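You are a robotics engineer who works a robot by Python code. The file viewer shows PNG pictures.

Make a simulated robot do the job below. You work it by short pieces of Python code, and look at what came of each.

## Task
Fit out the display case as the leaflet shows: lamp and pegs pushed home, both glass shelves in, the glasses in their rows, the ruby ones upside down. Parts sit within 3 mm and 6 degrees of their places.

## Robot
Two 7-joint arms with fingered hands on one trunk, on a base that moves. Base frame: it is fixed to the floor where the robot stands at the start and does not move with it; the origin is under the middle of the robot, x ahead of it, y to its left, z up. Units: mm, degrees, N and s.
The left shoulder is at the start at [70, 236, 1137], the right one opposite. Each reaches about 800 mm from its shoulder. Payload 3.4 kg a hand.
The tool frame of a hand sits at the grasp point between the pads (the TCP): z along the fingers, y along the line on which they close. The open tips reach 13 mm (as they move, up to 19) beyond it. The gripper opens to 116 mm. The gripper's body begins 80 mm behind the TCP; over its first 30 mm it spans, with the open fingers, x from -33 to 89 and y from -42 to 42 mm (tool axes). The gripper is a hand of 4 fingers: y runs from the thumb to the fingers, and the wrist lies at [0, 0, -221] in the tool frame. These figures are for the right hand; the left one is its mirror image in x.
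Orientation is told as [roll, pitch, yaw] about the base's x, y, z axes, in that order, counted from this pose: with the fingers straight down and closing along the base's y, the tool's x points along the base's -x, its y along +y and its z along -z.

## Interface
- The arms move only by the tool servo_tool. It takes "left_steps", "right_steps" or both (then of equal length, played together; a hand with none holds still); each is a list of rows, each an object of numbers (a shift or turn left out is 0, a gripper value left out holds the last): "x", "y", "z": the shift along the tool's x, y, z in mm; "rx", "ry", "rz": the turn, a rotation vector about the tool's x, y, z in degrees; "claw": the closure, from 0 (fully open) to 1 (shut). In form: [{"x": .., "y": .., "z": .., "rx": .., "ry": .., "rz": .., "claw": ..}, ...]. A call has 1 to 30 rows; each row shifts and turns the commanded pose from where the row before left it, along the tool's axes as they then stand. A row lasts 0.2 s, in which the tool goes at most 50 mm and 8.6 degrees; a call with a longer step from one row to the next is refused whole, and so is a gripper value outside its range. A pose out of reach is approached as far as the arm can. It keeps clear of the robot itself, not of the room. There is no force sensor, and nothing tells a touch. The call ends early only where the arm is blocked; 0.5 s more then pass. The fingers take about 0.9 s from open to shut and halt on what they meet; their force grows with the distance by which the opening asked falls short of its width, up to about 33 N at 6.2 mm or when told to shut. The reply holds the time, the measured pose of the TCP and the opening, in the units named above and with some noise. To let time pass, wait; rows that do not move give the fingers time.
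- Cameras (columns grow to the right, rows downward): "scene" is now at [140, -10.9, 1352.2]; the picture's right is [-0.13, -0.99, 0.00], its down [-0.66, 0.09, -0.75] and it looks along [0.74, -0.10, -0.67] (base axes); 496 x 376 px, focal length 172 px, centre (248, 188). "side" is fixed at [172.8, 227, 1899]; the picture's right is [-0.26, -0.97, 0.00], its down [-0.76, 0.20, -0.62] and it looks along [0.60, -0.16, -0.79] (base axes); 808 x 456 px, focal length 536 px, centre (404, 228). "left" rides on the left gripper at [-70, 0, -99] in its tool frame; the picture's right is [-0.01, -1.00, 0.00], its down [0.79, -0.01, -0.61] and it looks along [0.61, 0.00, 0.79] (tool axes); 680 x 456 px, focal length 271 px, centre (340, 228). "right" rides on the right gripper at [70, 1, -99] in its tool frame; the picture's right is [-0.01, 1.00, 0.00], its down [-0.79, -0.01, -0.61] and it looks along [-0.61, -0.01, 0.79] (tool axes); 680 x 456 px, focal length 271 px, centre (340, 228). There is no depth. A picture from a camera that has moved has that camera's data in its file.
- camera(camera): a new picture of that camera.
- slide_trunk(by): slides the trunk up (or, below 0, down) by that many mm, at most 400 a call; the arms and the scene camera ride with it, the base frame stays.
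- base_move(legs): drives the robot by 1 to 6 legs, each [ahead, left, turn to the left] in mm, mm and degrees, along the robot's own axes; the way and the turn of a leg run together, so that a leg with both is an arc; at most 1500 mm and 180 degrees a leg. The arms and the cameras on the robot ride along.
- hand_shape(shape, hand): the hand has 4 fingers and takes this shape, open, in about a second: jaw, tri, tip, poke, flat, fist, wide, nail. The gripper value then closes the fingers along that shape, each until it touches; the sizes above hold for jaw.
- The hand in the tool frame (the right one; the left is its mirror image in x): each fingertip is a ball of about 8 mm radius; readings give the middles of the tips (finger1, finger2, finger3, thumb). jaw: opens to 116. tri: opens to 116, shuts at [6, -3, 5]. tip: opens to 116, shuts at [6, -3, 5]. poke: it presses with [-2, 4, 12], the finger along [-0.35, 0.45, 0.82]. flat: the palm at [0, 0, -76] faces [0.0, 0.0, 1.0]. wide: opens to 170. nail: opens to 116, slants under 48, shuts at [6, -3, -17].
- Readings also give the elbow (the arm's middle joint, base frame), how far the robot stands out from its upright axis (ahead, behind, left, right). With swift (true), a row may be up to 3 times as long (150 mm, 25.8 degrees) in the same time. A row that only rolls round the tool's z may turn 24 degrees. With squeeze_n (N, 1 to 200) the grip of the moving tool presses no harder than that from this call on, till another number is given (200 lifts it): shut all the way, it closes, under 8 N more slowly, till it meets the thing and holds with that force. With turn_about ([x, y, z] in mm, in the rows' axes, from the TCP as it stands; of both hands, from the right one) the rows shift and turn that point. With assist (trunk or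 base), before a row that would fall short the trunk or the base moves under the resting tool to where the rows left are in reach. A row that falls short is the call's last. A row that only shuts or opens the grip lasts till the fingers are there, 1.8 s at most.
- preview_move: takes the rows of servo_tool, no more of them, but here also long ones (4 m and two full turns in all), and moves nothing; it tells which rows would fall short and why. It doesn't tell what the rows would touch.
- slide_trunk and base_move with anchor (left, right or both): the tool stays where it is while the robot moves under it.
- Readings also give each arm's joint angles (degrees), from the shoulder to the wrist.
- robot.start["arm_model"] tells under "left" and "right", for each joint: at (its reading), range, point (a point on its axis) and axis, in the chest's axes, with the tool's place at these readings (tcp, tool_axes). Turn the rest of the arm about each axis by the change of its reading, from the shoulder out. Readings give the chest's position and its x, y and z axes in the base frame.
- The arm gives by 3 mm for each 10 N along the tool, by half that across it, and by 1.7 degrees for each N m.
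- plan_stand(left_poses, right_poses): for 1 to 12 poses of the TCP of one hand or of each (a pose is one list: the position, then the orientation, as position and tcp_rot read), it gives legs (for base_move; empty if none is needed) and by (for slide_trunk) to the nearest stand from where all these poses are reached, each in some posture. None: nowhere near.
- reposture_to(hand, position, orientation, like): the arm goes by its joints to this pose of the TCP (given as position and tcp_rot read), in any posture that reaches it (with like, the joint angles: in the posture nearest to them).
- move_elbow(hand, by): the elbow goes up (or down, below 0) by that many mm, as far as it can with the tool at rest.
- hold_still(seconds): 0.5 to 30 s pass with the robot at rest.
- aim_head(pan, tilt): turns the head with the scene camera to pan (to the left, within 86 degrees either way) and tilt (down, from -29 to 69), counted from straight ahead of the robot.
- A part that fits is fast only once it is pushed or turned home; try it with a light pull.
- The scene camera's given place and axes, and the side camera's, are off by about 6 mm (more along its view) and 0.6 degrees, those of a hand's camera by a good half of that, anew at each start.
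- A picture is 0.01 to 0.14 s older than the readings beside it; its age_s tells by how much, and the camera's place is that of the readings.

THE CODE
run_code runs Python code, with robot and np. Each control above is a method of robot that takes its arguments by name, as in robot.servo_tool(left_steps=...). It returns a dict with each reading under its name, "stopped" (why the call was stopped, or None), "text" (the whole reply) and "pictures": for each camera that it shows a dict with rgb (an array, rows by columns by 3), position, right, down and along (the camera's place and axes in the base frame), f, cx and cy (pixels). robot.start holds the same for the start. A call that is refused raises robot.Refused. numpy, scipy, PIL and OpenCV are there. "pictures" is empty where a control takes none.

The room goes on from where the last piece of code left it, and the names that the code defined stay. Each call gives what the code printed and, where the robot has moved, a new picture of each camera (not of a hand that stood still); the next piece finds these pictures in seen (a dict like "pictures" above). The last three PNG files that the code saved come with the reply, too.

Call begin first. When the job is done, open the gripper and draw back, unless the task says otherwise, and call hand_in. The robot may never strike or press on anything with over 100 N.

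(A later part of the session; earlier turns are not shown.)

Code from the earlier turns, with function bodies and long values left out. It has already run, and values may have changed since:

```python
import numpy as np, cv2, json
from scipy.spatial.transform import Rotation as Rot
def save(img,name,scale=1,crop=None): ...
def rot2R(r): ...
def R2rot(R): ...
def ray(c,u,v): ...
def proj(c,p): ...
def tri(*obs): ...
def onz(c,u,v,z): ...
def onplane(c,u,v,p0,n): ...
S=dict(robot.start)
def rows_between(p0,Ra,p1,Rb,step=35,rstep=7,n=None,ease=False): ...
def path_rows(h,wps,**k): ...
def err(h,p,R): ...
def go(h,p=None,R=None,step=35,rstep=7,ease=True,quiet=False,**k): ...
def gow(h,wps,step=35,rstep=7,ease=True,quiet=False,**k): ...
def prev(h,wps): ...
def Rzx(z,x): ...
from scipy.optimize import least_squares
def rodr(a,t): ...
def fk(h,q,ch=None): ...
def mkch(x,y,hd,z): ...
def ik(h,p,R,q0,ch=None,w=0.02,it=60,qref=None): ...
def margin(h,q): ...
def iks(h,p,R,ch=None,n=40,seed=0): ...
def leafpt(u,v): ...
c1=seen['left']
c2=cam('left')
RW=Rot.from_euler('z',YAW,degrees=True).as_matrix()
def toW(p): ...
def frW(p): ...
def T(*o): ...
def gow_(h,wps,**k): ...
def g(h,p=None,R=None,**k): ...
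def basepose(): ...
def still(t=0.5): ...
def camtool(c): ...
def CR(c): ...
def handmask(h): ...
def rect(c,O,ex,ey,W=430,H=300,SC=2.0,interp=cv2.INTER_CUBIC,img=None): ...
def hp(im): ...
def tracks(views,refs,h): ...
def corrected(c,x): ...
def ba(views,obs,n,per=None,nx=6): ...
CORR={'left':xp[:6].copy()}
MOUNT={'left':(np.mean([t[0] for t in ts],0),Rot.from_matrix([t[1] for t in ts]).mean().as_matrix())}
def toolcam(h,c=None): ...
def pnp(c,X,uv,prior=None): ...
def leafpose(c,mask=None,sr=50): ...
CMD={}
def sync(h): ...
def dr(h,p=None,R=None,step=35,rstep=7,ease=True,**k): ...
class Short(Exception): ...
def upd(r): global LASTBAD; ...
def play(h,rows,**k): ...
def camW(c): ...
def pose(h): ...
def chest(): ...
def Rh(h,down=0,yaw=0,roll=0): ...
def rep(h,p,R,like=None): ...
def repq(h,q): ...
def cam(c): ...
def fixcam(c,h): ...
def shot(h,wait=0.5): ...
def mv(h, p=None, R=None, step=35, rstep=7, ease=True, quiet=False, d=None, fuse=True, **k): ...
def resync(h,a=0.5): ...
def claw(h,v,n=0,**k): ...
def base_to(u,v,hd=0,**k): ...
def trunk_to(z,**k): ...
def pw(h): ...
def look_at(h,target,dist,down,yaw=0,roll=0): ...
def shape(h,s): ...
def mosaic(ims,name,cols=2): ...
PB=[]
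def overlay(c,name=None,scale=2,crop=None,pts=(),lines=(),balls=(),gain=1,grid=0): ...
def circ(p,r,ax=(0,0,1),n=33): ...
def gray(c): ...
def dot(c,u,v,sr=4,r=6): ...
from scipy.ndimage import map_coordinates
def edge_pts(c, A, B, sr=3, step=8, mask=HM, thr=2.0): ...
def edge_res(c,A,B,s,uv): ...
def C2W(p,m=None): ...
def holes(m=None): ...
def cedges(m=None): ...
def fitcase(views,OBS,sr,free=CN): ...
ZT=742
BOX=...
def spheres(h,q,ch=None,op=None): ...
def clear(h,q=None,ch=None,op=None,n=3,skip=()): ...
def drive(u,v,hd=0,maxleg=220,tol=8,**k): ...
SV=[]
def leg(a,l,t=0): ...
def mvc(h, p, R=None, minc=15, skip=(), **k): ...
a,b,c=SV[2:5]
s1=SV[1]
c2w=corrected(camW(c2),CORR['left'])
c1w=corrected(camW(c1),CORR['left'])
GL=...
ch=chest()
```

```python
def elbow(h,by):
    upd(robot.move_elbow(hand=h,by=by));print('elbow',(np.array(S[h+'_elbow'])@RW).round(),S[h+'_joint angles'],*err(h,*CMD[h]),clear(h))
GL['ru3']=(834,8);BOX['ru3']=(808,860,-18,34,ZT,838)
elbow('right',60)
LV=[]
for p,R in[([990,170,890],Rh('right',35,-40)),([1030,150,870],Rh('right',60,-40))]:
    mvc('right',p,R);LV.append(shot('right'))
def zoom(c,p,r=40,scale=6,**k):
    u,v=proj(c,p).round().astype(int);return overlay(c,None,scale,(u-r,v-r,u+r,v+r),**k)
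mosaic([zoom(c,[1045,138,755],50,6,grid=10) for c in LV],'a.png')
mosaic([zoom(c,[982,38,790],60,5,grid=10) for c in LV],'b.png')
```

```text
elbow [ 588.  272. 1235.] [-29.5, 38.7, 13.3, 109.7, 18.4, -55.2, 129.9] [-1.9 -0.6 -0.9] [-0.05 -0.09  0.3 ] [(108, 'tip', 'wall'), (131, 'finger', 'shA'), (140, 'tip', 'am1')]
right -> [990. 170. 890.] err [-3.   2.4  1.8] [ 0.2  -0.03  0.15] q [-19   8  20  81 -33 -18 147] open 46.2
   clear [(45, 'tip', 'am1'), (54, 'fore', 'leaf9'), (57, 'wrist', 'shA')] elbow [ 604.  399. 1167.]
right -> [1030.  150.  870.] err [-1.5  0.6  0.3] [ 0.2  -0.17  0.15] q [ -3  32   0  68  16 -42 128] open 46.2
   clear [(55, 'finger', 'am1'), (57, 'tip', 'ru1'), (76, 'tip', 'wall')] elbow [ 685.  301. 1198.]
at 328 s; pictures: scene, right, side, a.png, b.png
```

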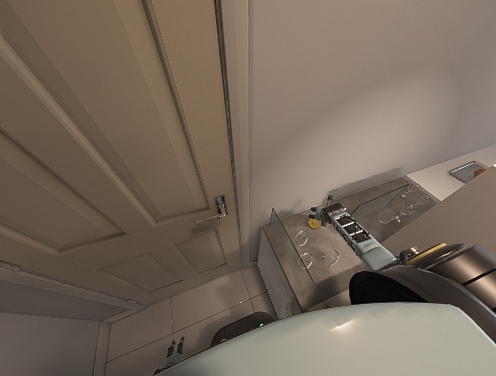

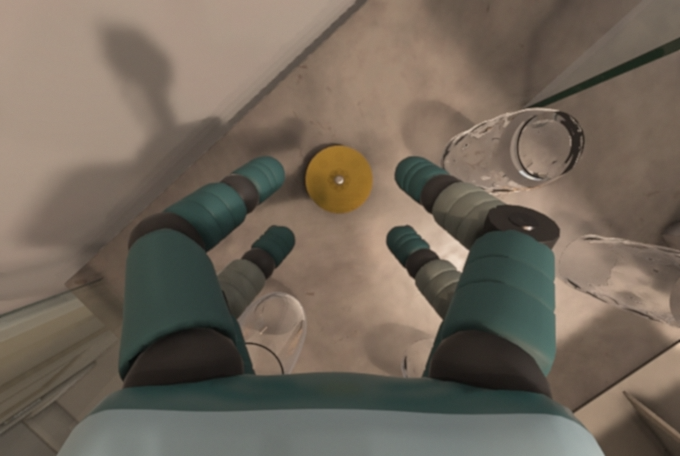

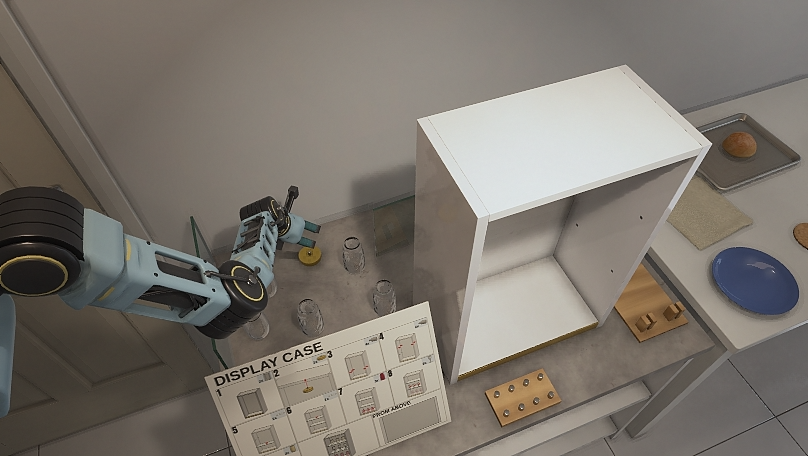

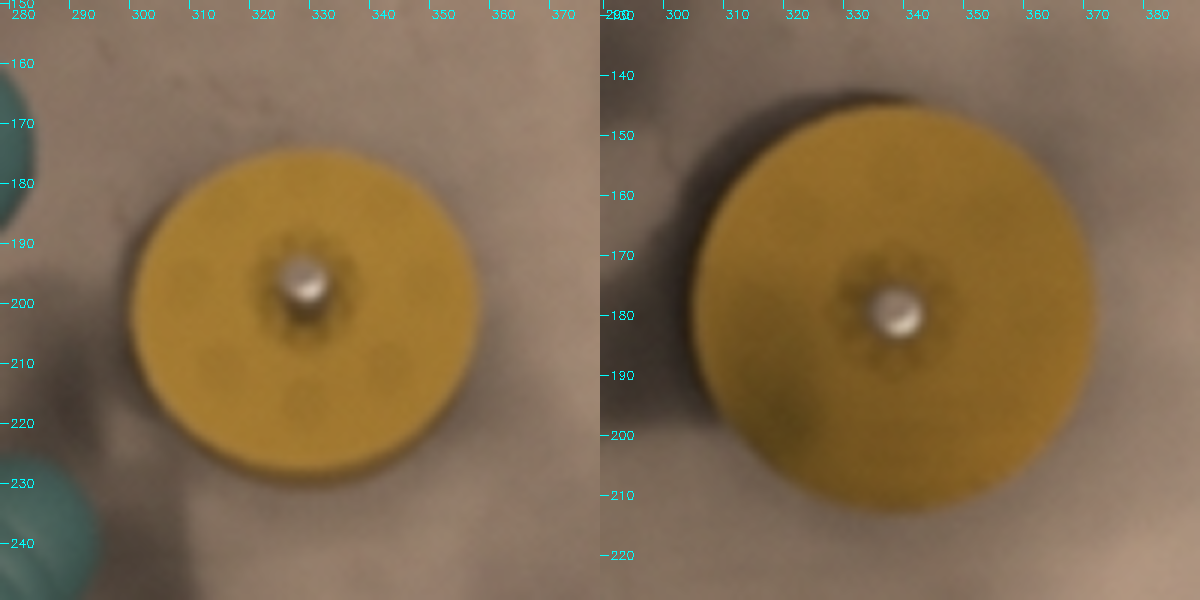

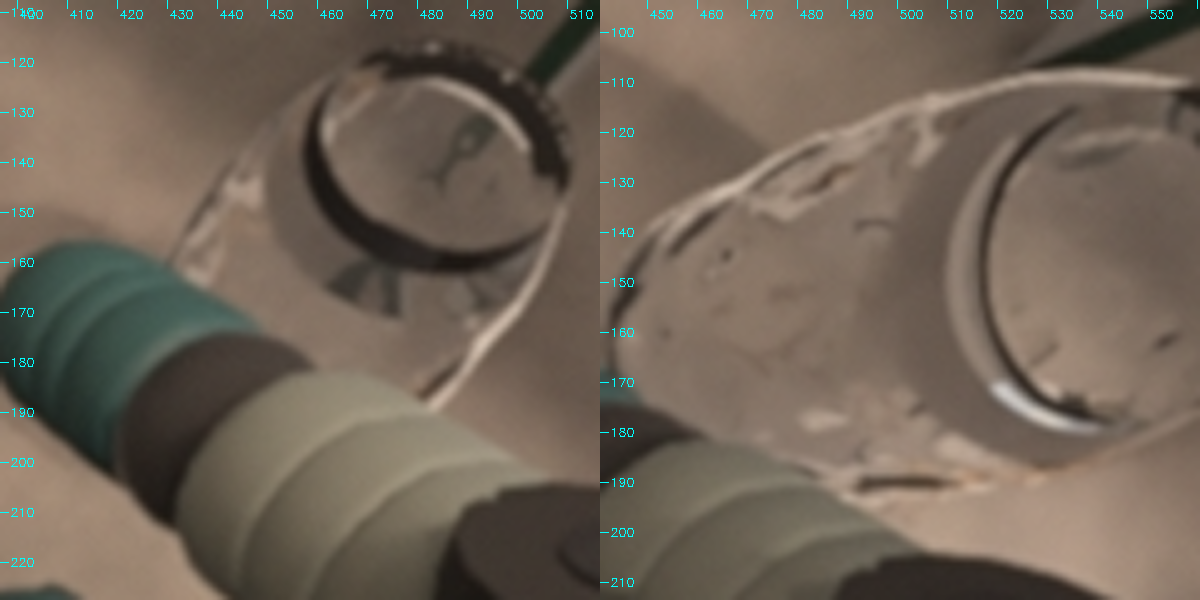

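```python
def edge_curve(c,Pw,Tw,sr=3,mask=None,thr=2.0,chan=None,tw=1):
    if '_g' not in c: c['_g']=[cv2.GaussianBlur(c['rgb'][...,k].astype(np.float32),(0,0),0.7) for k in range(3)]
    Gs=c['_g'] if chan is None else [chan(*c['_g'])]
    uv=proj(c,Pw);t=proj(c,Pw+Tw*1e-2)-uv;t/=np.linalg.norm(t,axis=1)[:,None];nn=np.c_[-t[:,1],t[:,0]]
    k=np.arange(-sr-0.5,sr+0.6,0.25);Q=uv[:,None,None]+k[None,:,None,None]*nn[:,None,None]+np.arange(-tw,tw+1)[None,None,:,None]*t[:,None,None]
    pr=np.array([map_coordinates(G,[Q[...,1],Q[...,0]],order=1,mode='nearest').mean(2) for G in Gs])
    gr=np.linalg.norm(pr[...,4:]-pr[...,:-4],axis=0);kk=k[2:-2];j=gr.argmax(1);mx=gr.max(1)
    w=np.clip(gr-0.7*mx[:,None],0,None)*(abs(kk[None]-kk[j][:,None])<1.6);o=(w*kk).sum(1)/(w.sum(1)+1e-9)
    Hh,Ww=c['rgb'].shape[:2];ok=(j>0)&(j<len(kk)-1)&(mx>thr)&(uv[:,0]>4)&(uv[:,0]<Ww-5)&(uv[:,1]>4)&(uv[:,1]<Hh-5)
    if mask is not None: ok&=mask[np.clip(uv[:,1].astype(int),0,Hh-1),np.clip(uv[:,0].astype(int),0,Ww-1)]>0
    return ok,uv+o[:,None]*nn
def curve_res(c,Pw,Tw,ok,uv):
    p=proj(c,Pw);t=proj(c,Pw+Tw*1e-2)-p;t/=np.linalg.norm(t,axis=1)[:,None]
    return ((uv-p)[:,0]*-t[:,1]+(uv-p)[:,1]*t[:,0])[ok]
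TH=np.linspace(0,2*np.pi,48,endpoint=False)
def ring(p,r,R=np.eye(3)): return np.array(p)+r*np.c_[np.cos(TH),np.sin(TH),0*TH]@R.T,np.c_[-np.sin(TH),np.cos(TH),0*TH]@R.T
def fit_curves(views,model,x0,srs=(5,3,2),pri=(.5,.5,.5,.08,.08,.08),xs=None,sig=0.4,**k):
    x=np.array(x0,float);nf=len(x);dx=np.zeros((len(views),6))
    for sr in srs:
        E=[edge_curve(corrected(c,d),*model(x,c),sr=sr,**k) for c,d in zip(views,dx)]
        def res(y):
            r=[curve_res(corrected(c,y[nf+6*i:nf+6*i+6]),*model(y[:nf],c),*E[i])/sig for i,c in enumerate(views)]
            if xs is not None:r.append((y[:nf]-x0)/np.array(xs))
            return np.concatenate(r+[(y[nf:].reshape(-1,6)/pri).ravel()*3])
        s=least_squares(res,np.r_[x,dx.ravel()],loss='soft_l1',max_nfev=30);x=s.x[:nf];dx=s.x[nf:].reshape(-1,6)
    return x,dx,float(np.median(abs(s.fun))*sig)
views=[LV[0],LV[1],SV[2],SV[4]]
x,dx,e=fit_curves(views,lambda x,c:ring(x[:3],x[3]),[1045,138,756,28]);print(x,e,dx)
LAMP0=x
vs=[corrected(c,d) for c,d in zip(views,dx)]
print('pin top',tri((vs[0],328.8,195.3),(vs[1],339,179.5)))
for uv in[(328.8,195.3)]:
    o,d=ray(vs[0],*uv);t=((x[:2]-o[:2])@d[:2])/(d[:2]@d[:2]);print('pin top z',o+t*d)
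mosaic([zoom(c,x[:3],40,7,lines=[circ(x[:3],x[3]),circ([x[0],x[1],ZT],x[3]),circ(x[:3]+[0,0,10],4)]) for c in vs[:2]],'a.png')
```

```text
[1044.61  139.79  757.86   28.67] 0.07390383256967537 [[-1.49 -0.1   0.03  0.01 -0.03 -0.  ]
 [ 0.36  0.07  0.02 -0.01  0.02  0.  ]
 [ 0.17  0.03  0.02 -0.    0.04  0.  ]
 [-0.09 -0.06 -0.04  0.01 -0.01 -0.  ]]
pin top (array([1044.1,  139.7,  771. ]), [[0.2, -0.0], [-0.3, 0.0]])
pin top z [1044.56  139.71  770.17]
at 328 s; pictures: a.png
```

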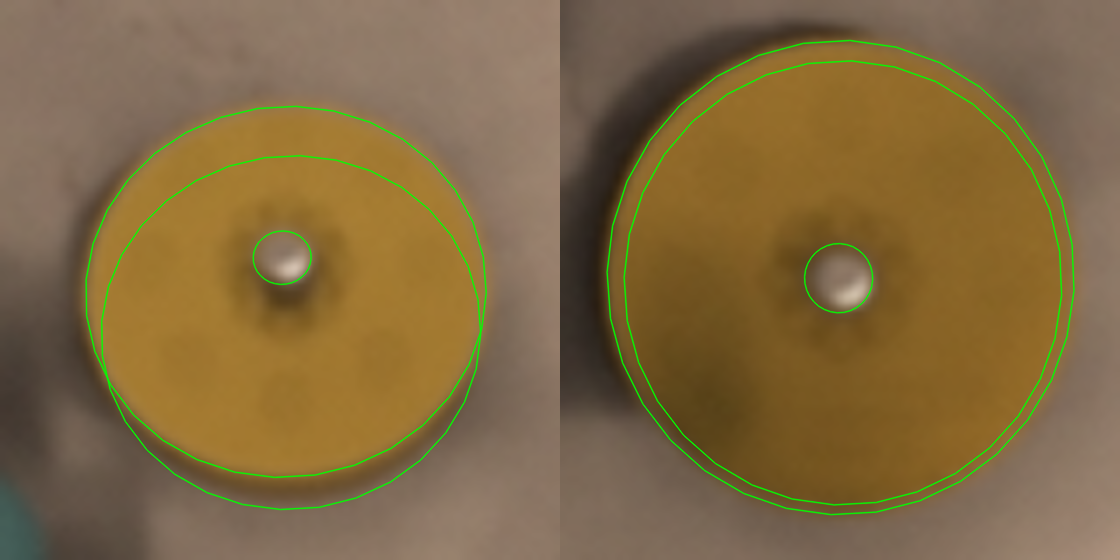

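```python
def sweep(ca,cb,u0,v0,w,zs):
    out=[]
    for z in zs:
        ims=[]
        for c in(ca,cb):
            im=rect(c,np.array([u0,v0,z]),np.array([1.,0,0]),np.array([0,1.,0]),w,w,1.5)[0];g_=np.log(cv2.cvtColor(im,cv2.COLOR_RGB2GRAY).astype(np.float32)+5)
            ims.append(cv2.GaussianBlur(g_,(0,0),1.2)-cv2.GaussianBlur(g_,(0,0),4))
        out.append(np.corrcoef(ims[0][8:-8,8:-8].ravel(),ims[1][8:-8,8:-8].ravel())[0,1])
    return round(float(zs[int(np.argmax(out))]),1),round(float(max(out)),2)
zs=np.arange(730,760,0.5)
for u0,v0 in[(1070,60),(1080,20),(1030,60),(960,100),(930,70)]:
    print((u0,v0),[sweep(vs[i],vs[j],u0,v0,50,zs) for i,j in[(0,1),(0,3),(1,2),(2,3)]])
for u0,v0 in[(550,-300),(548,-200),(480,-320)]:
    print((u0,v0),[sweep(PB[i],PB[j],u0,v0,40,zs) for i,j in[(0,1),(1,2),(2,4),(3,4)]])
print(onz(PB[1],340,278,744),onz(PB[1],340,269,755.7),onz(PB[1],340,166,744),onz(PB[1],340,141,770.5))
```

```text
(1070, 60) [(742.5, 0.89), (742.5, 0.85), (742.0, 0.83), (741.5, 0.82)]
(1080, 20) [(742.5, 0.82), (742.0, 0.8), (741.0, 0.79), (741.0, 0.79)]
(1030, 60) [(745.0, 0.69), (743.5, 0.8), (745.5, 0.72), (743.0, 0.73)]
(960, 100) [(731.5, 0.01), (735.5, 0.09), (758.5, 0.13), (741.5, 0.76)]
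(930, 70) [(730.0, -0.04), (750.5, 0.18), (759.5, -0.03), (741.5, 0.81)]
(550, -300) [(742.5, 0.18), (756.5, 0.12), (733.0, 0.61), (749.0, 0.19)]
(548, -200) [(754.5, 0.26), (755.5, 0.36), (752.5, 0.59), (748.5, 0.79)]
(480, -320) [(757.5, 0.14), (756.5, 0.4), (737.5, -0.02), (743.5, 0.13)]
[ 472.34 -189.88  744.  ] [ 471.67 -189.98  755.7 ] [ 598.83 -188.9   744.  ] [ 599.48 -189.1   770.5 ]
at 328 s; pictures: none, as the robot has not moved
```

```python
ZT=743
def opening(h,w,n=0,**k): return claw(h,float(np.clip(1-w/116.,0,1)),n,**k)
def far(h): return np.array([-19. if h=='right' else 19.,0,5])
opening('right',82)
PL=np.array([1044.6,139.8,753.5]);RL=Rh('right',60,-42)
resync('right')
mvc('right',PL+[0,0,100]-RL@far('right'),RL)
trunk_to(1352);print(pw('right'),clear('right'))
mvc('right',PL+[0,0,25]-RL@far('right'),RL,skip=('table',),step=10)
c=shot('right');x,dx,e=fit_curves([c],lambda x,c:ring([x[0],x[1],757.9],x[2]),[1044.6,139.8,28.7],pri=[1e-2]*6);print(x,e)
p,R=pose('right');print('pinch point',p+R@far('right'))
overlay(c,'a.png',3,(190,110,490,340),lines=[circ([x[0],x[1],757.9],x[2])],balls=[(p+R@t,8) for t in S['right_fingertips']]);
```

```text
right opening 82.4 [[18.8, 48.9, 5.2], [-18.8, 49.0, 4.7], [-19.3, -48.4, 4.6], [18.8, -48.4, 5.6]]
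right -> [1054.97  130.46  867.33] err [1.6 0.6 0.9] [-0.32  0.29  0.15] q [  7  31  -1  55  16 -40 125] open 82.2
   clear [(34, 'tip', 'ru1'), (36, 'tip', 'wall'), (76, 'finger', 'am1')] elbow [ 721.  308. 1203.]
chest [ 599.22  682.55 1351.8 ]
[1056.37  129.65  789.4 ] [(19, 'finger', 'ru1'), (26, 'tip', 'table'), (35, 'tip', 'wall')]
right -> [1054.97  130.46  792.33] err [-1.4  1.7  1.5] [0.4  0.18 0.1 ] q [  6  33  -2  57  18 -41 126] open 82.2
   clear [(19, 'finger', 'ru1'), (37, 'tip', 'wall'), (41, 'finger', 'am1')] elbow [ 717.  299. 1125.]
[1044.83  138.68   28.65] 0.07548302311161365
pinch point [1043.09  141.5   780.07]
at 333 s; pictures: scene, right, left, side, a.png
```

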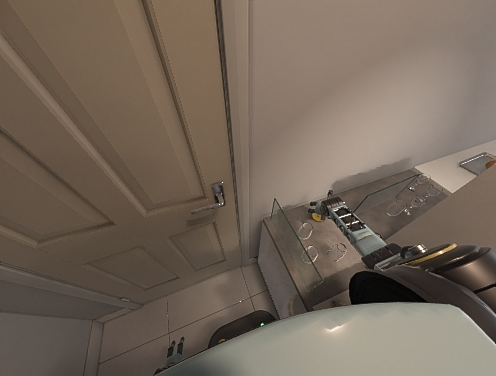

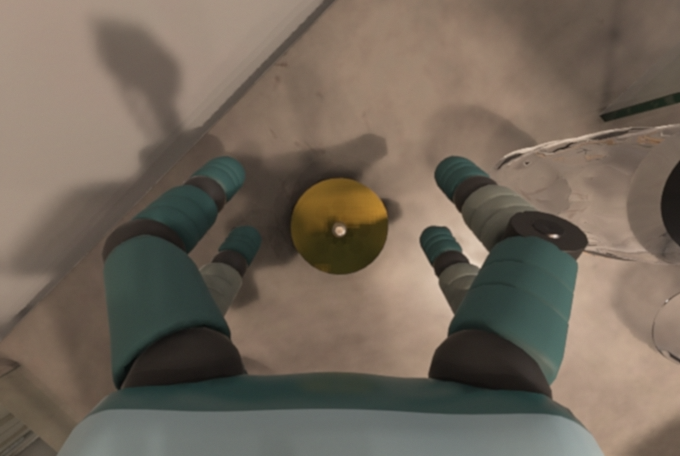

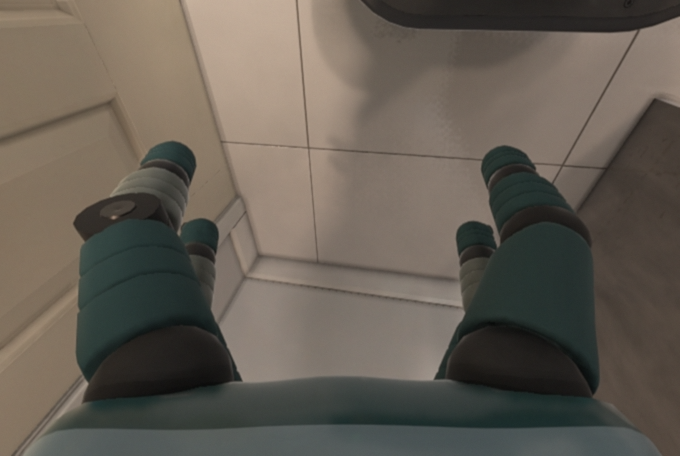

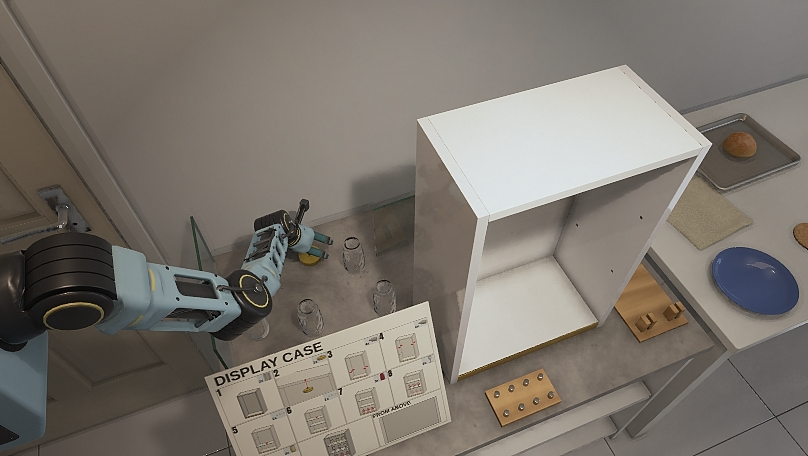

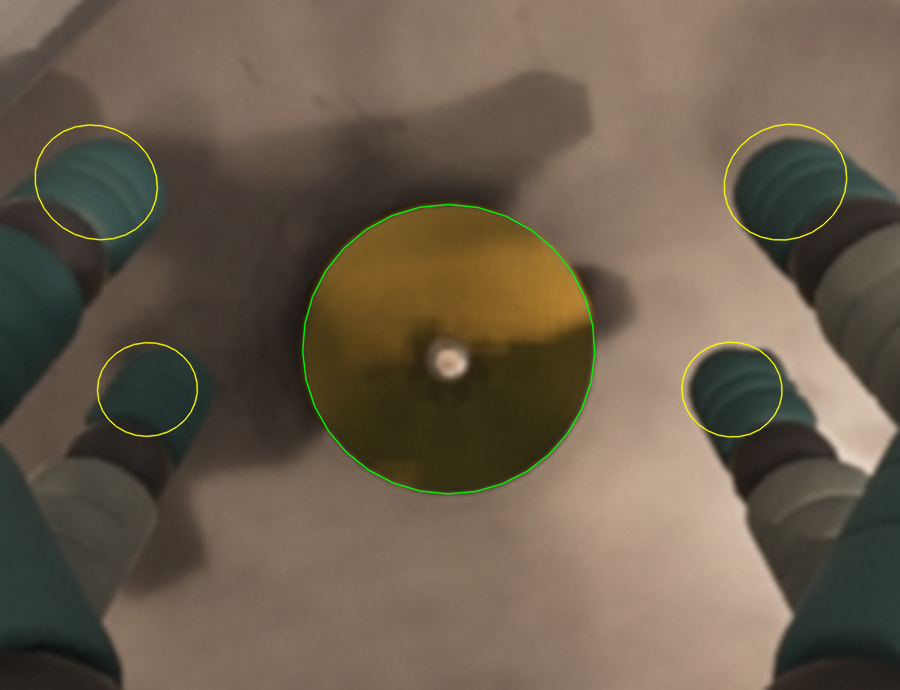

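```python
def rel(c,Pw):
    # a point measured with camera c -> the hand's tool frame, by the mount alone
    t,R=MOUNT[c['h']];return t+R@(CR(c).T@(np.array(Pw)-c['position']))
def relv(c,v): return MOUNT[c['h']][1]@(CR(c).T@np.array(v))
Lt=rel(c,[x[0],x[1],753.5]);up=relv(c,[0,0,1]);d=Lt-far('right');print('lamp in tool',Lt,'shift W',CMD['right'][1]@d)
tc=toolcam('right',c)
a1=overlay(tc,None,3,(190,110,490,340),balls=[(np.array(t),8) for t in S['right_fingertips']])
dW=CMD['right'][1]@d
mv('right',d=[dW[0],dW[1],dW[2]+12],step=8);mv('right',d=[0,0,-12],step=5)
c=shot('right');x,dx,e=fit_curves([c],lambda x,c:ring([x[0],x[1],757.9],x[2]),[1044.6,139.8,28.7],pri=[1e-2]*6);print(x,e,'in tool',rel(c,[x[0],x[1],753.5]))
a2=overlay(toolcam('right',c),None,3,(190,110,490,340),balls=[(np.array(t),8) for t in S['right_fingertips']])
mosaic([a1,a2],'a.png')
```

```text
lamp in tool [-28.37  -0.13  28.87] shift W [  2.92  -2.46 -25.36]
right -> [1057.89  128.01  778.97] err [-2.9  1.3 -0.2] [0.4  0.18 0.1 ] q [  9  31  -3  51  17 -38 124] open 82.2
right -> [1057.89  128.01  766.97] err [-0.8  1.6 -0.2] [0.4  0.18 0.1 ] q [ 12  30  -4  45  17 -35 123] open 82.2
[1044.94  139.     28.44] 0.09589402422090557 in tool [-18.64   0.32   4.  ]
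at 337 s; pictures: scene, right, side, a.png
```

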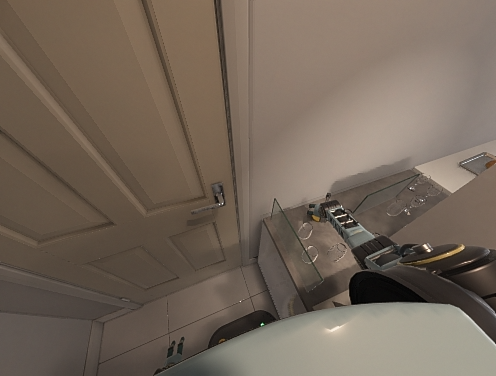

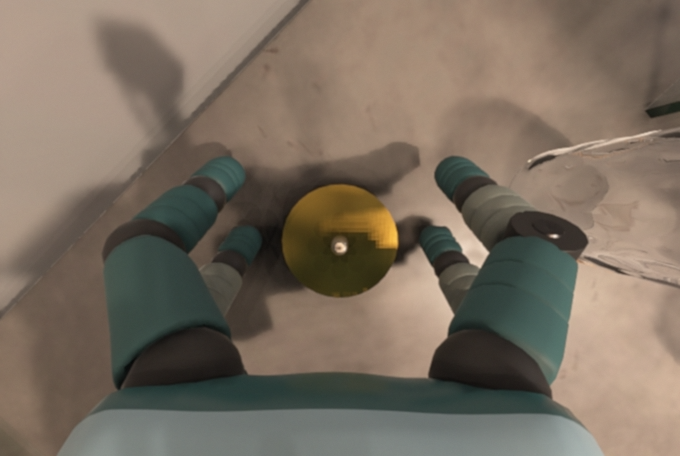

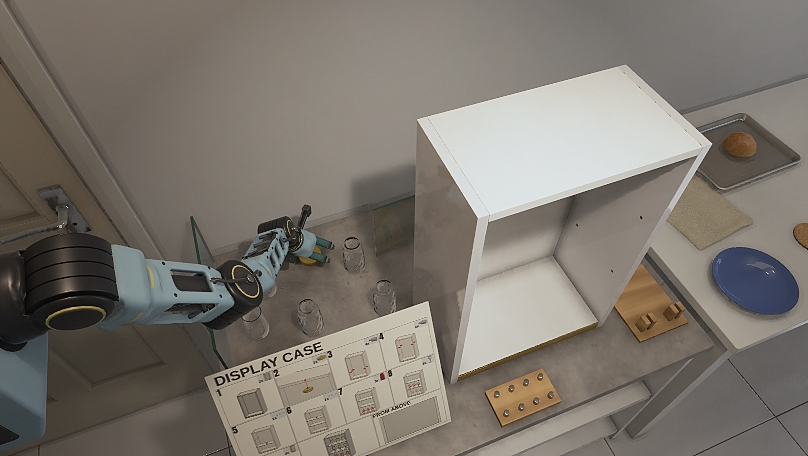

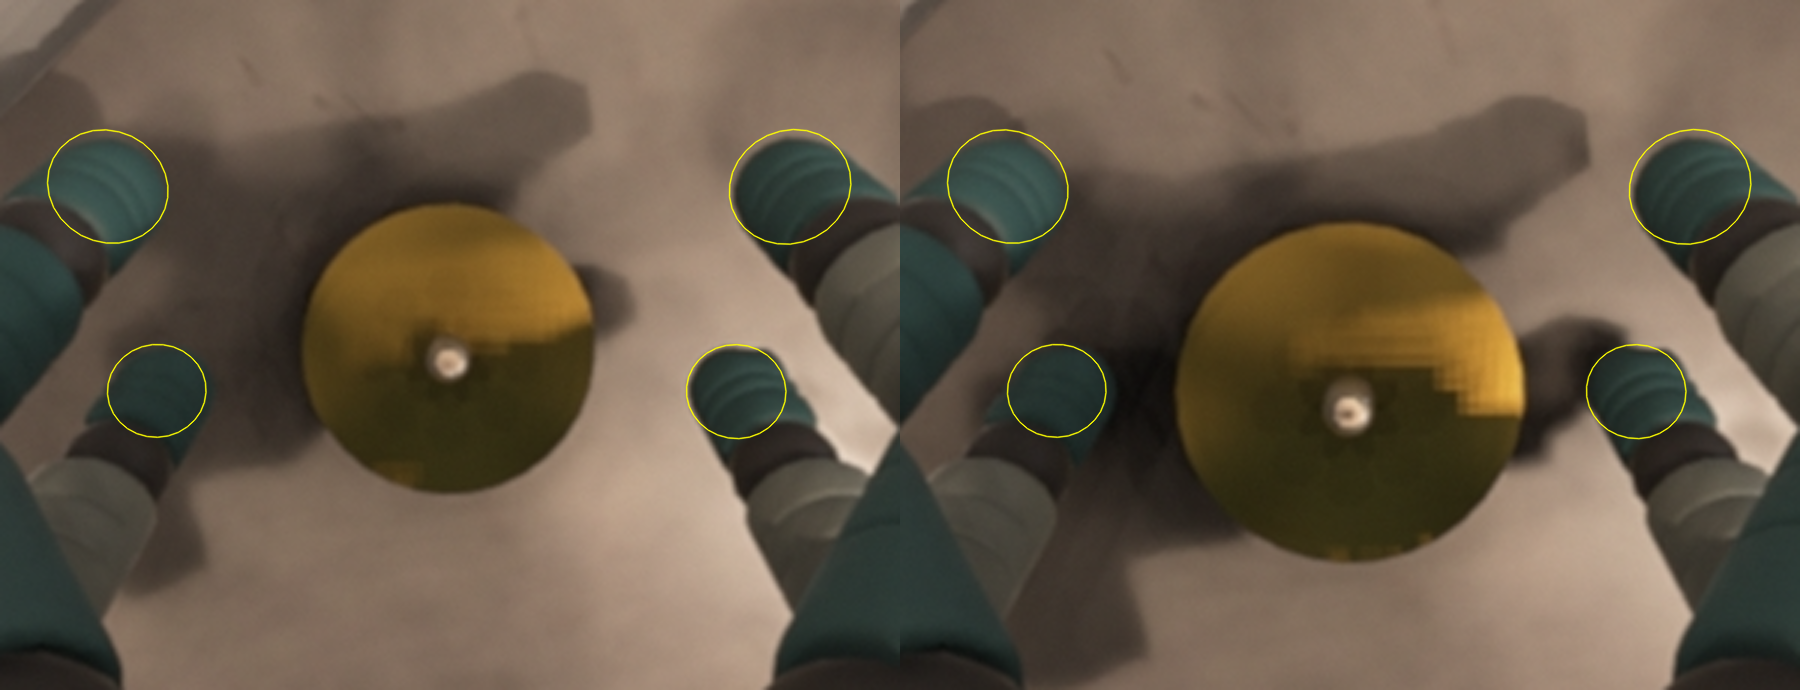

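```python
mv('right',d=[0,0,0.7],ease=False)
opening('right',66);opening('right',46,squeeze_n=20);still(0.5);print(S['right_opening'],S['right_fingertips'])
c0=shot('right')
mv('right',d=[0,0,15],step=4);c1_=shot('right');print(S['right_opening'],S['right_fingertips'])
mosaic([overlay(k,None,3,(190,110,490,340)) for k in(c0,c1_)],'a.png')
```

```text
right -> [1057.89  128.01  767.67] err [-1.   1.2 -0.9] [0.4  0.18 0.1 ] q [ 12  30  -4  45  17 -35 123] open 82.2
right opening 66.4 [[20.1, 40.5, 5.1], [-18.9, 41.0, 4.9], [-19.3, -40.8, 4.2], [18.7, -40.6, 5.1]]
right opening 48.0 [[19.9, 29.5, 4.2], [-18.8, 35.0, 5.2], [-18.3, -35.5, 5.2], [19.3, -31.2, 5.3]]
48.0 [[18.7, 29.9, 5.8], [-18.8, 35.0, 5.2], [-18.3, -35.5, 5.2], [19.3, -31.2, 5.3]]
right -> [1057.89  128.01  782.67] err [-1.   1.1 -1.7] [0.4  0.18 0.1 ] q [  8  32  -2  52  17 -38 124] open 47.7
47.6 [[18.7, 29.9, 5.8], [-18.7, 34.0, 5.4], [-19.0, -34.2, 5.3], [19.3, -31.2, 5.3]]
at 343 s; pictures: scene, right, side, a.png
```

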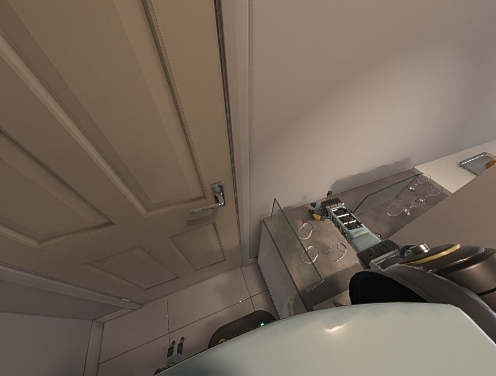

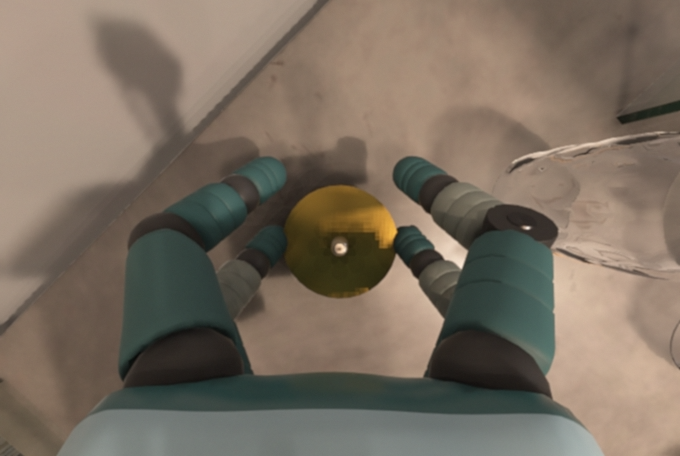

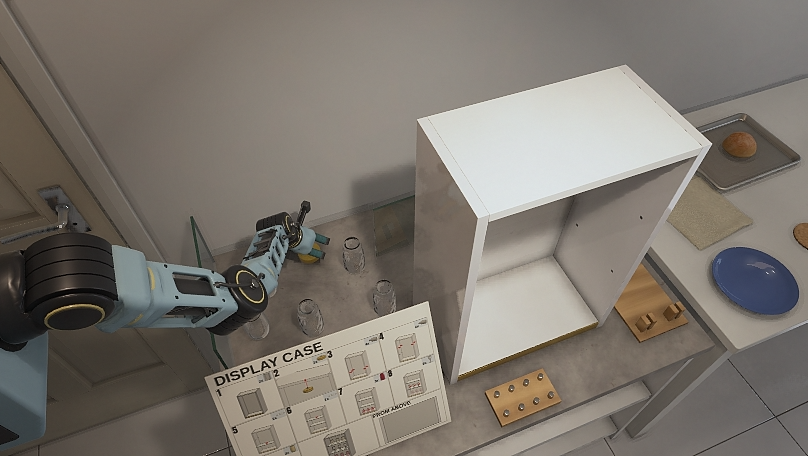

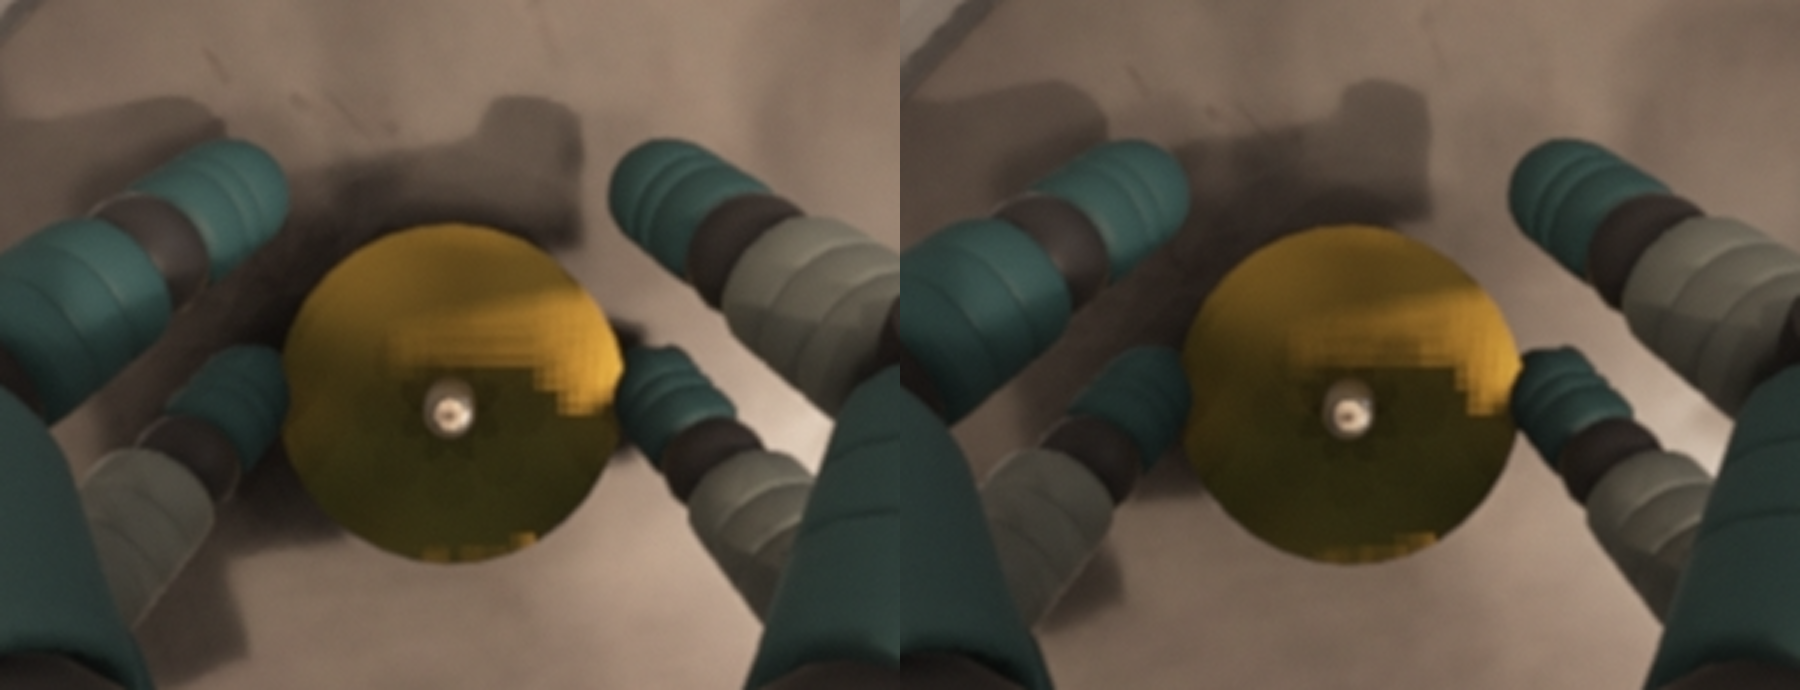

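```python
def lampfit(c,x0=None):
    # lamp top face in the tool frame: centre, tilt
    tc=toolcam(c['h'],c)
    return tc
mvc('right',CMD['right'][0]+[0,0,30],step=10,skip=('table',))
trunk_to(1430)
mvc('right',CMD['right'][0]+[-30,0,130],step=25)
mvc('right',[900,125,1100],Rh('right',60,-55),step=25)
c2_=shot('right');print(S['right_opening'],S['right_fingertips'],S['stands out'])
mosaic([overlay(k,None,3,(190,110,490,340)) for k in(c1_,c2_)],'a.png')
for u in range(600,-100,-100):
    c_=mkch(u,682,0,1430);print(u,clear('right',None,c_,n=2),clear('left',None,c_,n=1))
```

```text
right -> [1057.89  128.01  812.67] err [-0.8  0.8 -1.7] [0.4  0.18 0.1 ] q [  4  34   0  62  18 -45 126] open 47.1
   clear [(29, 'finger', 'ru1'), (46, 'tip', 'wall'), (49, 'finger', 'am1')] elbow [ 710.  298. 1126.]
chest [ 598.18  681.36 1430.4 ]
right -> [1027.99  129.77 1018.3 ] err [-1.4 -1.6  1.2] [0. 0. 0.] q [-15  43  14  96  26 -66 130] open 46.9
   clear [(79, 'tip', 'wall'), (138, 'tip', 'shB'), (158, 'elbow', 'leaf9')] elbow [ 643.  254. 1233.]
right -> [ 900.  125. 1100.] err [-2.1  0.4  0.3] [ 0.1  -0.14 -0.2 ] q [-41  33  42 126  28 -80 137] open 46.9
   clear [(154, 'finger', 'caseK'), (154, 'finger', 'caseL'), (189, 'cam', 'caseT')] elbow [ 538.  281. 1253.]
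46.9 [[19.2, 30.8, 4.0], [-18.9, 33.0, 4.8], [-18.6, -32.7, 5.5], [19.3, -31.2, 5.3]] [357.0, 263.0, 304.0, 602.0]
600 [(158, 'finger', 'caseK'), (158, 'finger', 'caseL')] [(329, 'tip', 'wall')]
500 [(114, 'tip', 'leaf9'), (139, 'tip', 'leaf7')] [(271, 'elbow', 'cab')]
400 [(73, 'tip', 'leaf9'), (98, 'tip', 'leaf8')] [(175, 'elbow', 'cab')]
300 [(79, 'tip', 'leaf9'), (99, 'tip', 'leaf8')] [(86, 'elbow', 'cab')]
200 [(143, 'tip', 'leaf9'), (150, 'tip', 'leaf8')] [(21, 'elbow', 'cab')]
100 [(226, 'tip', 'leaf8'), (227, 'tip', 'leaf9')] [(16, 'elbow', 'cab')]
0 [(311, 'tip', 'leaf6'), (312, 'tip', 'leaf7')] [(16, 'elbow', 'cab')]
at 352 s; pictures: scene, right, left, side, a.png
```

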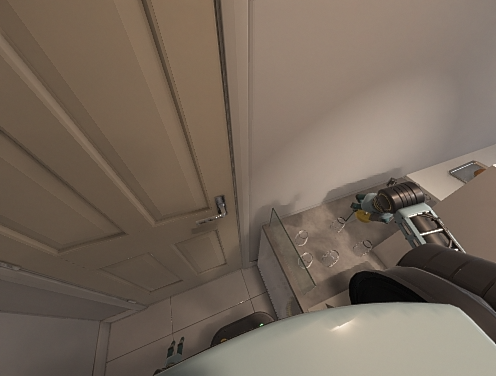

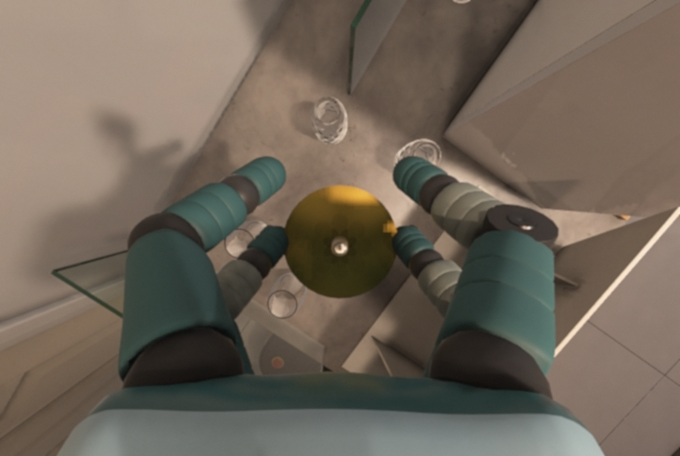

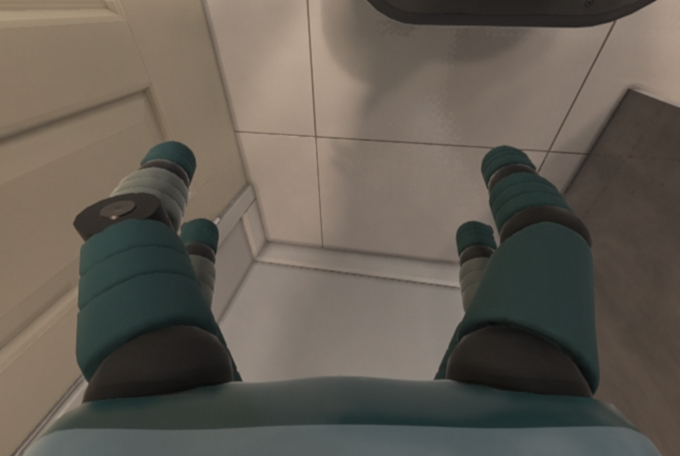

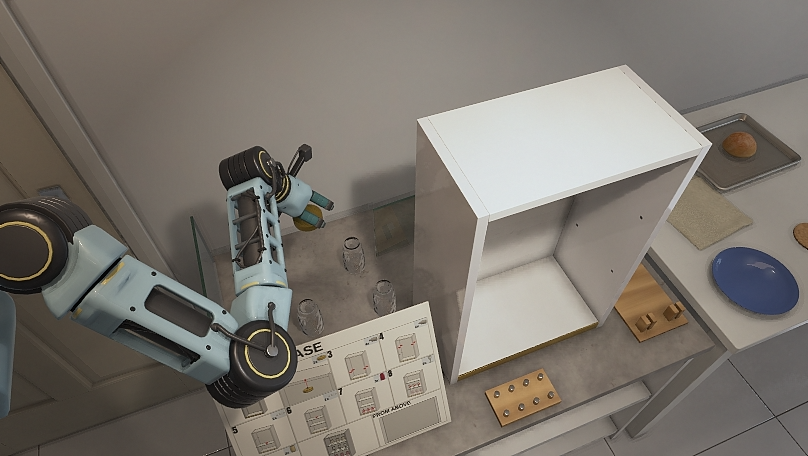

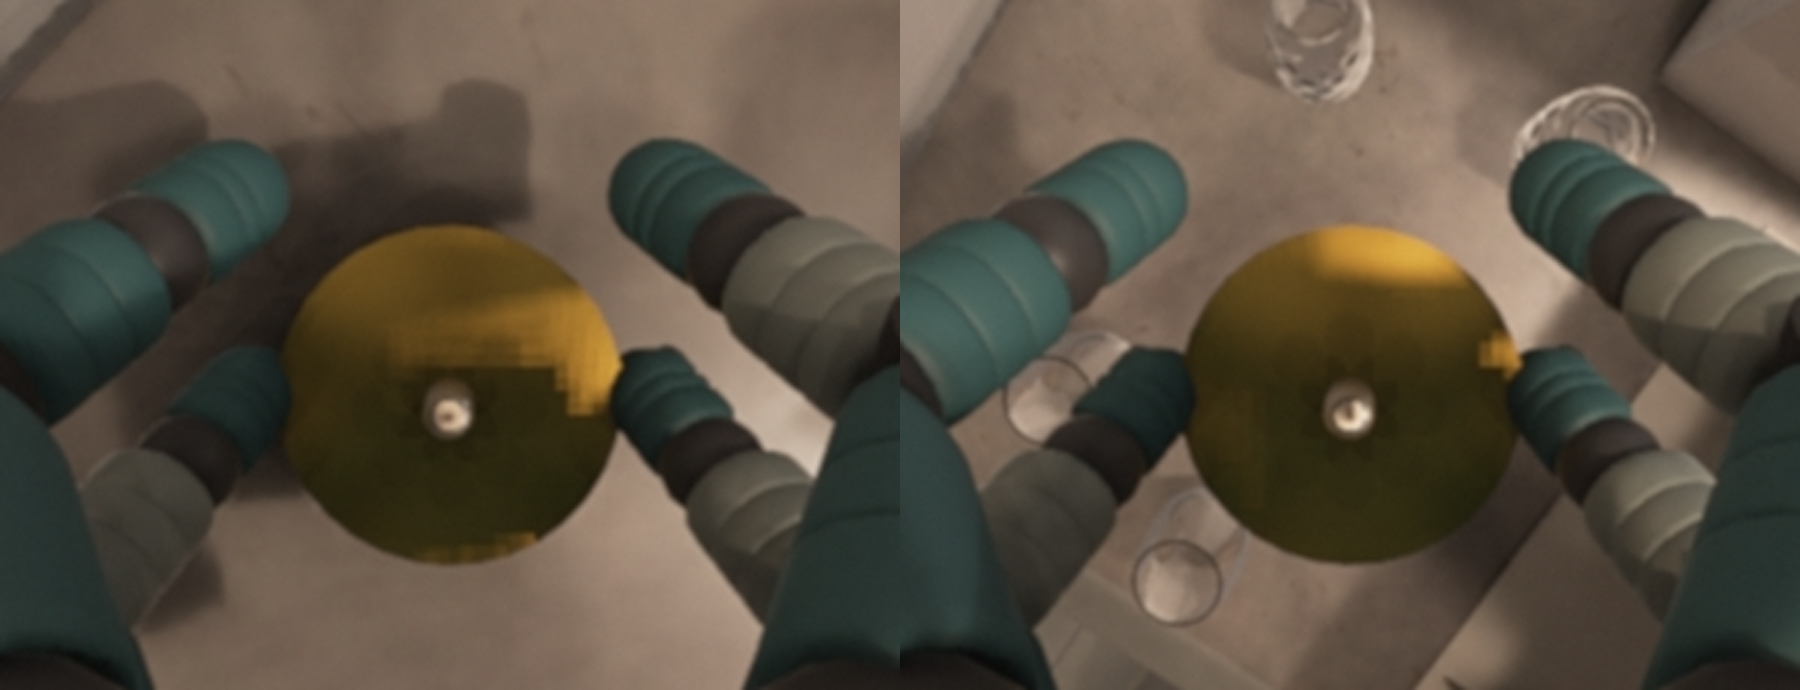

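```python
upd(robot.aim_head(pan=0,tilt=40))
drive(330,680);drive(120,662);drive(-200,500);drive(-200,-330,maxleg=450)
c3=shot('right');print(S['right_opening'],S['right_fingertips'])
ch=chest();c0_=mkch(0,0,0,0)
LTOOL=np.array([-18.6,0.0,4.8])      # lamp axis point at tip height, right tool frame
UPR=Rh('right',60).T@[0,0,1.];print(UPR)
def handover(pl,down,yaw,spin):
    Rr=Rh('right',down,yaw);n_=Rr@UPR;fw=np.cross(Rr[:,1],n_);fw*=np.sign(fw@Rr[:,2])
    xl=Rot.from_rotvec(n_*np.radians(spin)).apply(fw)
    Rl=Rzx(n_,xl);return pl-Rr@LTOOL,Rr,pl-n_*8,Rl
res=[]
for pl in[(420,0,-100),(450,0,-50),(480,0,-100),(450,60,-150),(500,0,0)]:
  for down in(60,40,20):
    for yaw in(45,70,90):
      pr,Rr,pl_,Rl=handover(np.array(pl,float),down,yaw,90)
      qr,er=ik('right',pr,Rr,[30,40,-60,100,40,-60,100],c0_)
      if er>1:continue
      for spin in(90,-90):
        pr,Rr,pl_,Rl=handover(np.array(pl,float),down,yaw,spin)
        for q0 in([20,15,-30,80,0,70,90],[20,15,-30,80,0,70,-90]):
          ql,el=ik('left',pl_,Rl,q0,c0_)
          if el<1: res.append((round(min(margin('right',qr).min(),margin('left',ql).min())),pl,down,yaw,spin,qr.round(),ql.round()))
res.sort(key=lambda r:-r[0])
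for r in res[:14]:print(r)
```

```text
base [330.  680.   -0.5] legs 2 t 362.9
base [119.8 662.6   0.2] legs 1 t 371.1
base [-201.   498.9    0.3] legs 2 t 384.9
base [-200.6 -326.1   -0.1] legs 2 t 415.6
46.9 [[19.2, 30.8, 4.0], [-18.9, 33.0, 4.8], [-18.6, -32.7, 5.5], [19.3, -31.2, 5.3]]
[ 0.5   0.   -0.87]
(42, (500, 0, 0), 20, 90, -90, array([ 65.,  30., -37.,  92., 110., -73.,  53.]), array([ 53.,  30., -68.,  82.,  29.,  65.,  49.]))
(38, (480, 0, -100), 20, 90, -90, array([ 52.,  37., -42., 101., 111., -63.,  44.]), array([ 44.,  26., -71.,  71.,  24.,  77.,  46.]))
(36, (450, 0, -50), 20, 90, 90, array([ 55.,  38., -38., 108., 110., -64.,  54.]), array([  20.,   15.,  -32.,   89.,  -15.,   64., -109.]))
(36, (450, 0, -50), 20, 90, -90, array([ 55.,  38., -38., 108., 110., -64.,  54.]), array([ 20.,  15., -32.,  89., -15.,  64.,  71.]))
(36, (450, 0, -50), 20, 90, -90, array([ 55.,  38., -38., 108., 110., -64.,  54.]), array([ 44.,  34., -69.,  89.,  27.,  67.,  43.]))
(36, (500, 0, 0), 20, 90, 90, array([ 65.,  30., -37.,  92., 110., -73.,  53.]), array([  31.,   13.,  -31.,   82.,  -13.,   62., -104.]))
(36, (500, 0, 0), 20, 90, -90, array([ 65.,  30., -37.,  92., 110., -73.,  53.]), array([ 31.,  13., -31.,  82., -13.,  62.,  76.]))
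(33, (480, 0, -100), 20, 90, 90, array([ 52.,  37., -42., 101., 111., -63.,  44.]), array([  25.,   10.,  -32.,   71.,  -15.,   76., -112.]))
(33, (480, 0, -100), 20, 90, -90, array([ 52.,  37., -42., 101., 111., -63.,  44.]), array([ 25.,  10., -32.,  71., -15.,  76.,  68.]))
(32, (450, 0, -50), 40, 90, -90, array([ 68.,  30., -42., 103.,  99., -83.,  67.]), array([ 40.,  18., -67.,  76.,  31.,  83.,  39.]))
(32, (500, 0, 0), 20, 70, 90, array([ 61.,  36., -36., 111.,  88., -61.,  80.]), array([ 43.,   9., -36.,  63., -10.,  81., -91.]))
(32, (500, 0, 0), 20, 70, -90, array([ 61.,  36., -36., 111.,  88., -61.,  80.]), array([ 43.,   9., -36.,  63., -10.,  81.,  89.]))
(31, (500, 0, 0), 20, 70, -90, array([ 61.,  36., -36., 111.,  88., -61.,  80.]), array([ 61.,  21., -73.,  63.,  26.,  84.,  70.]))
(30, (450, 60, -150), 20, 90, 90, array([ 47.,  32., -49., 105., 101., -54.,  47.]), array([  17.,   17.,  -29.,   71.,  -14.,   85., -112.]))
at 416 s; pictures: scene, right, left, side
```

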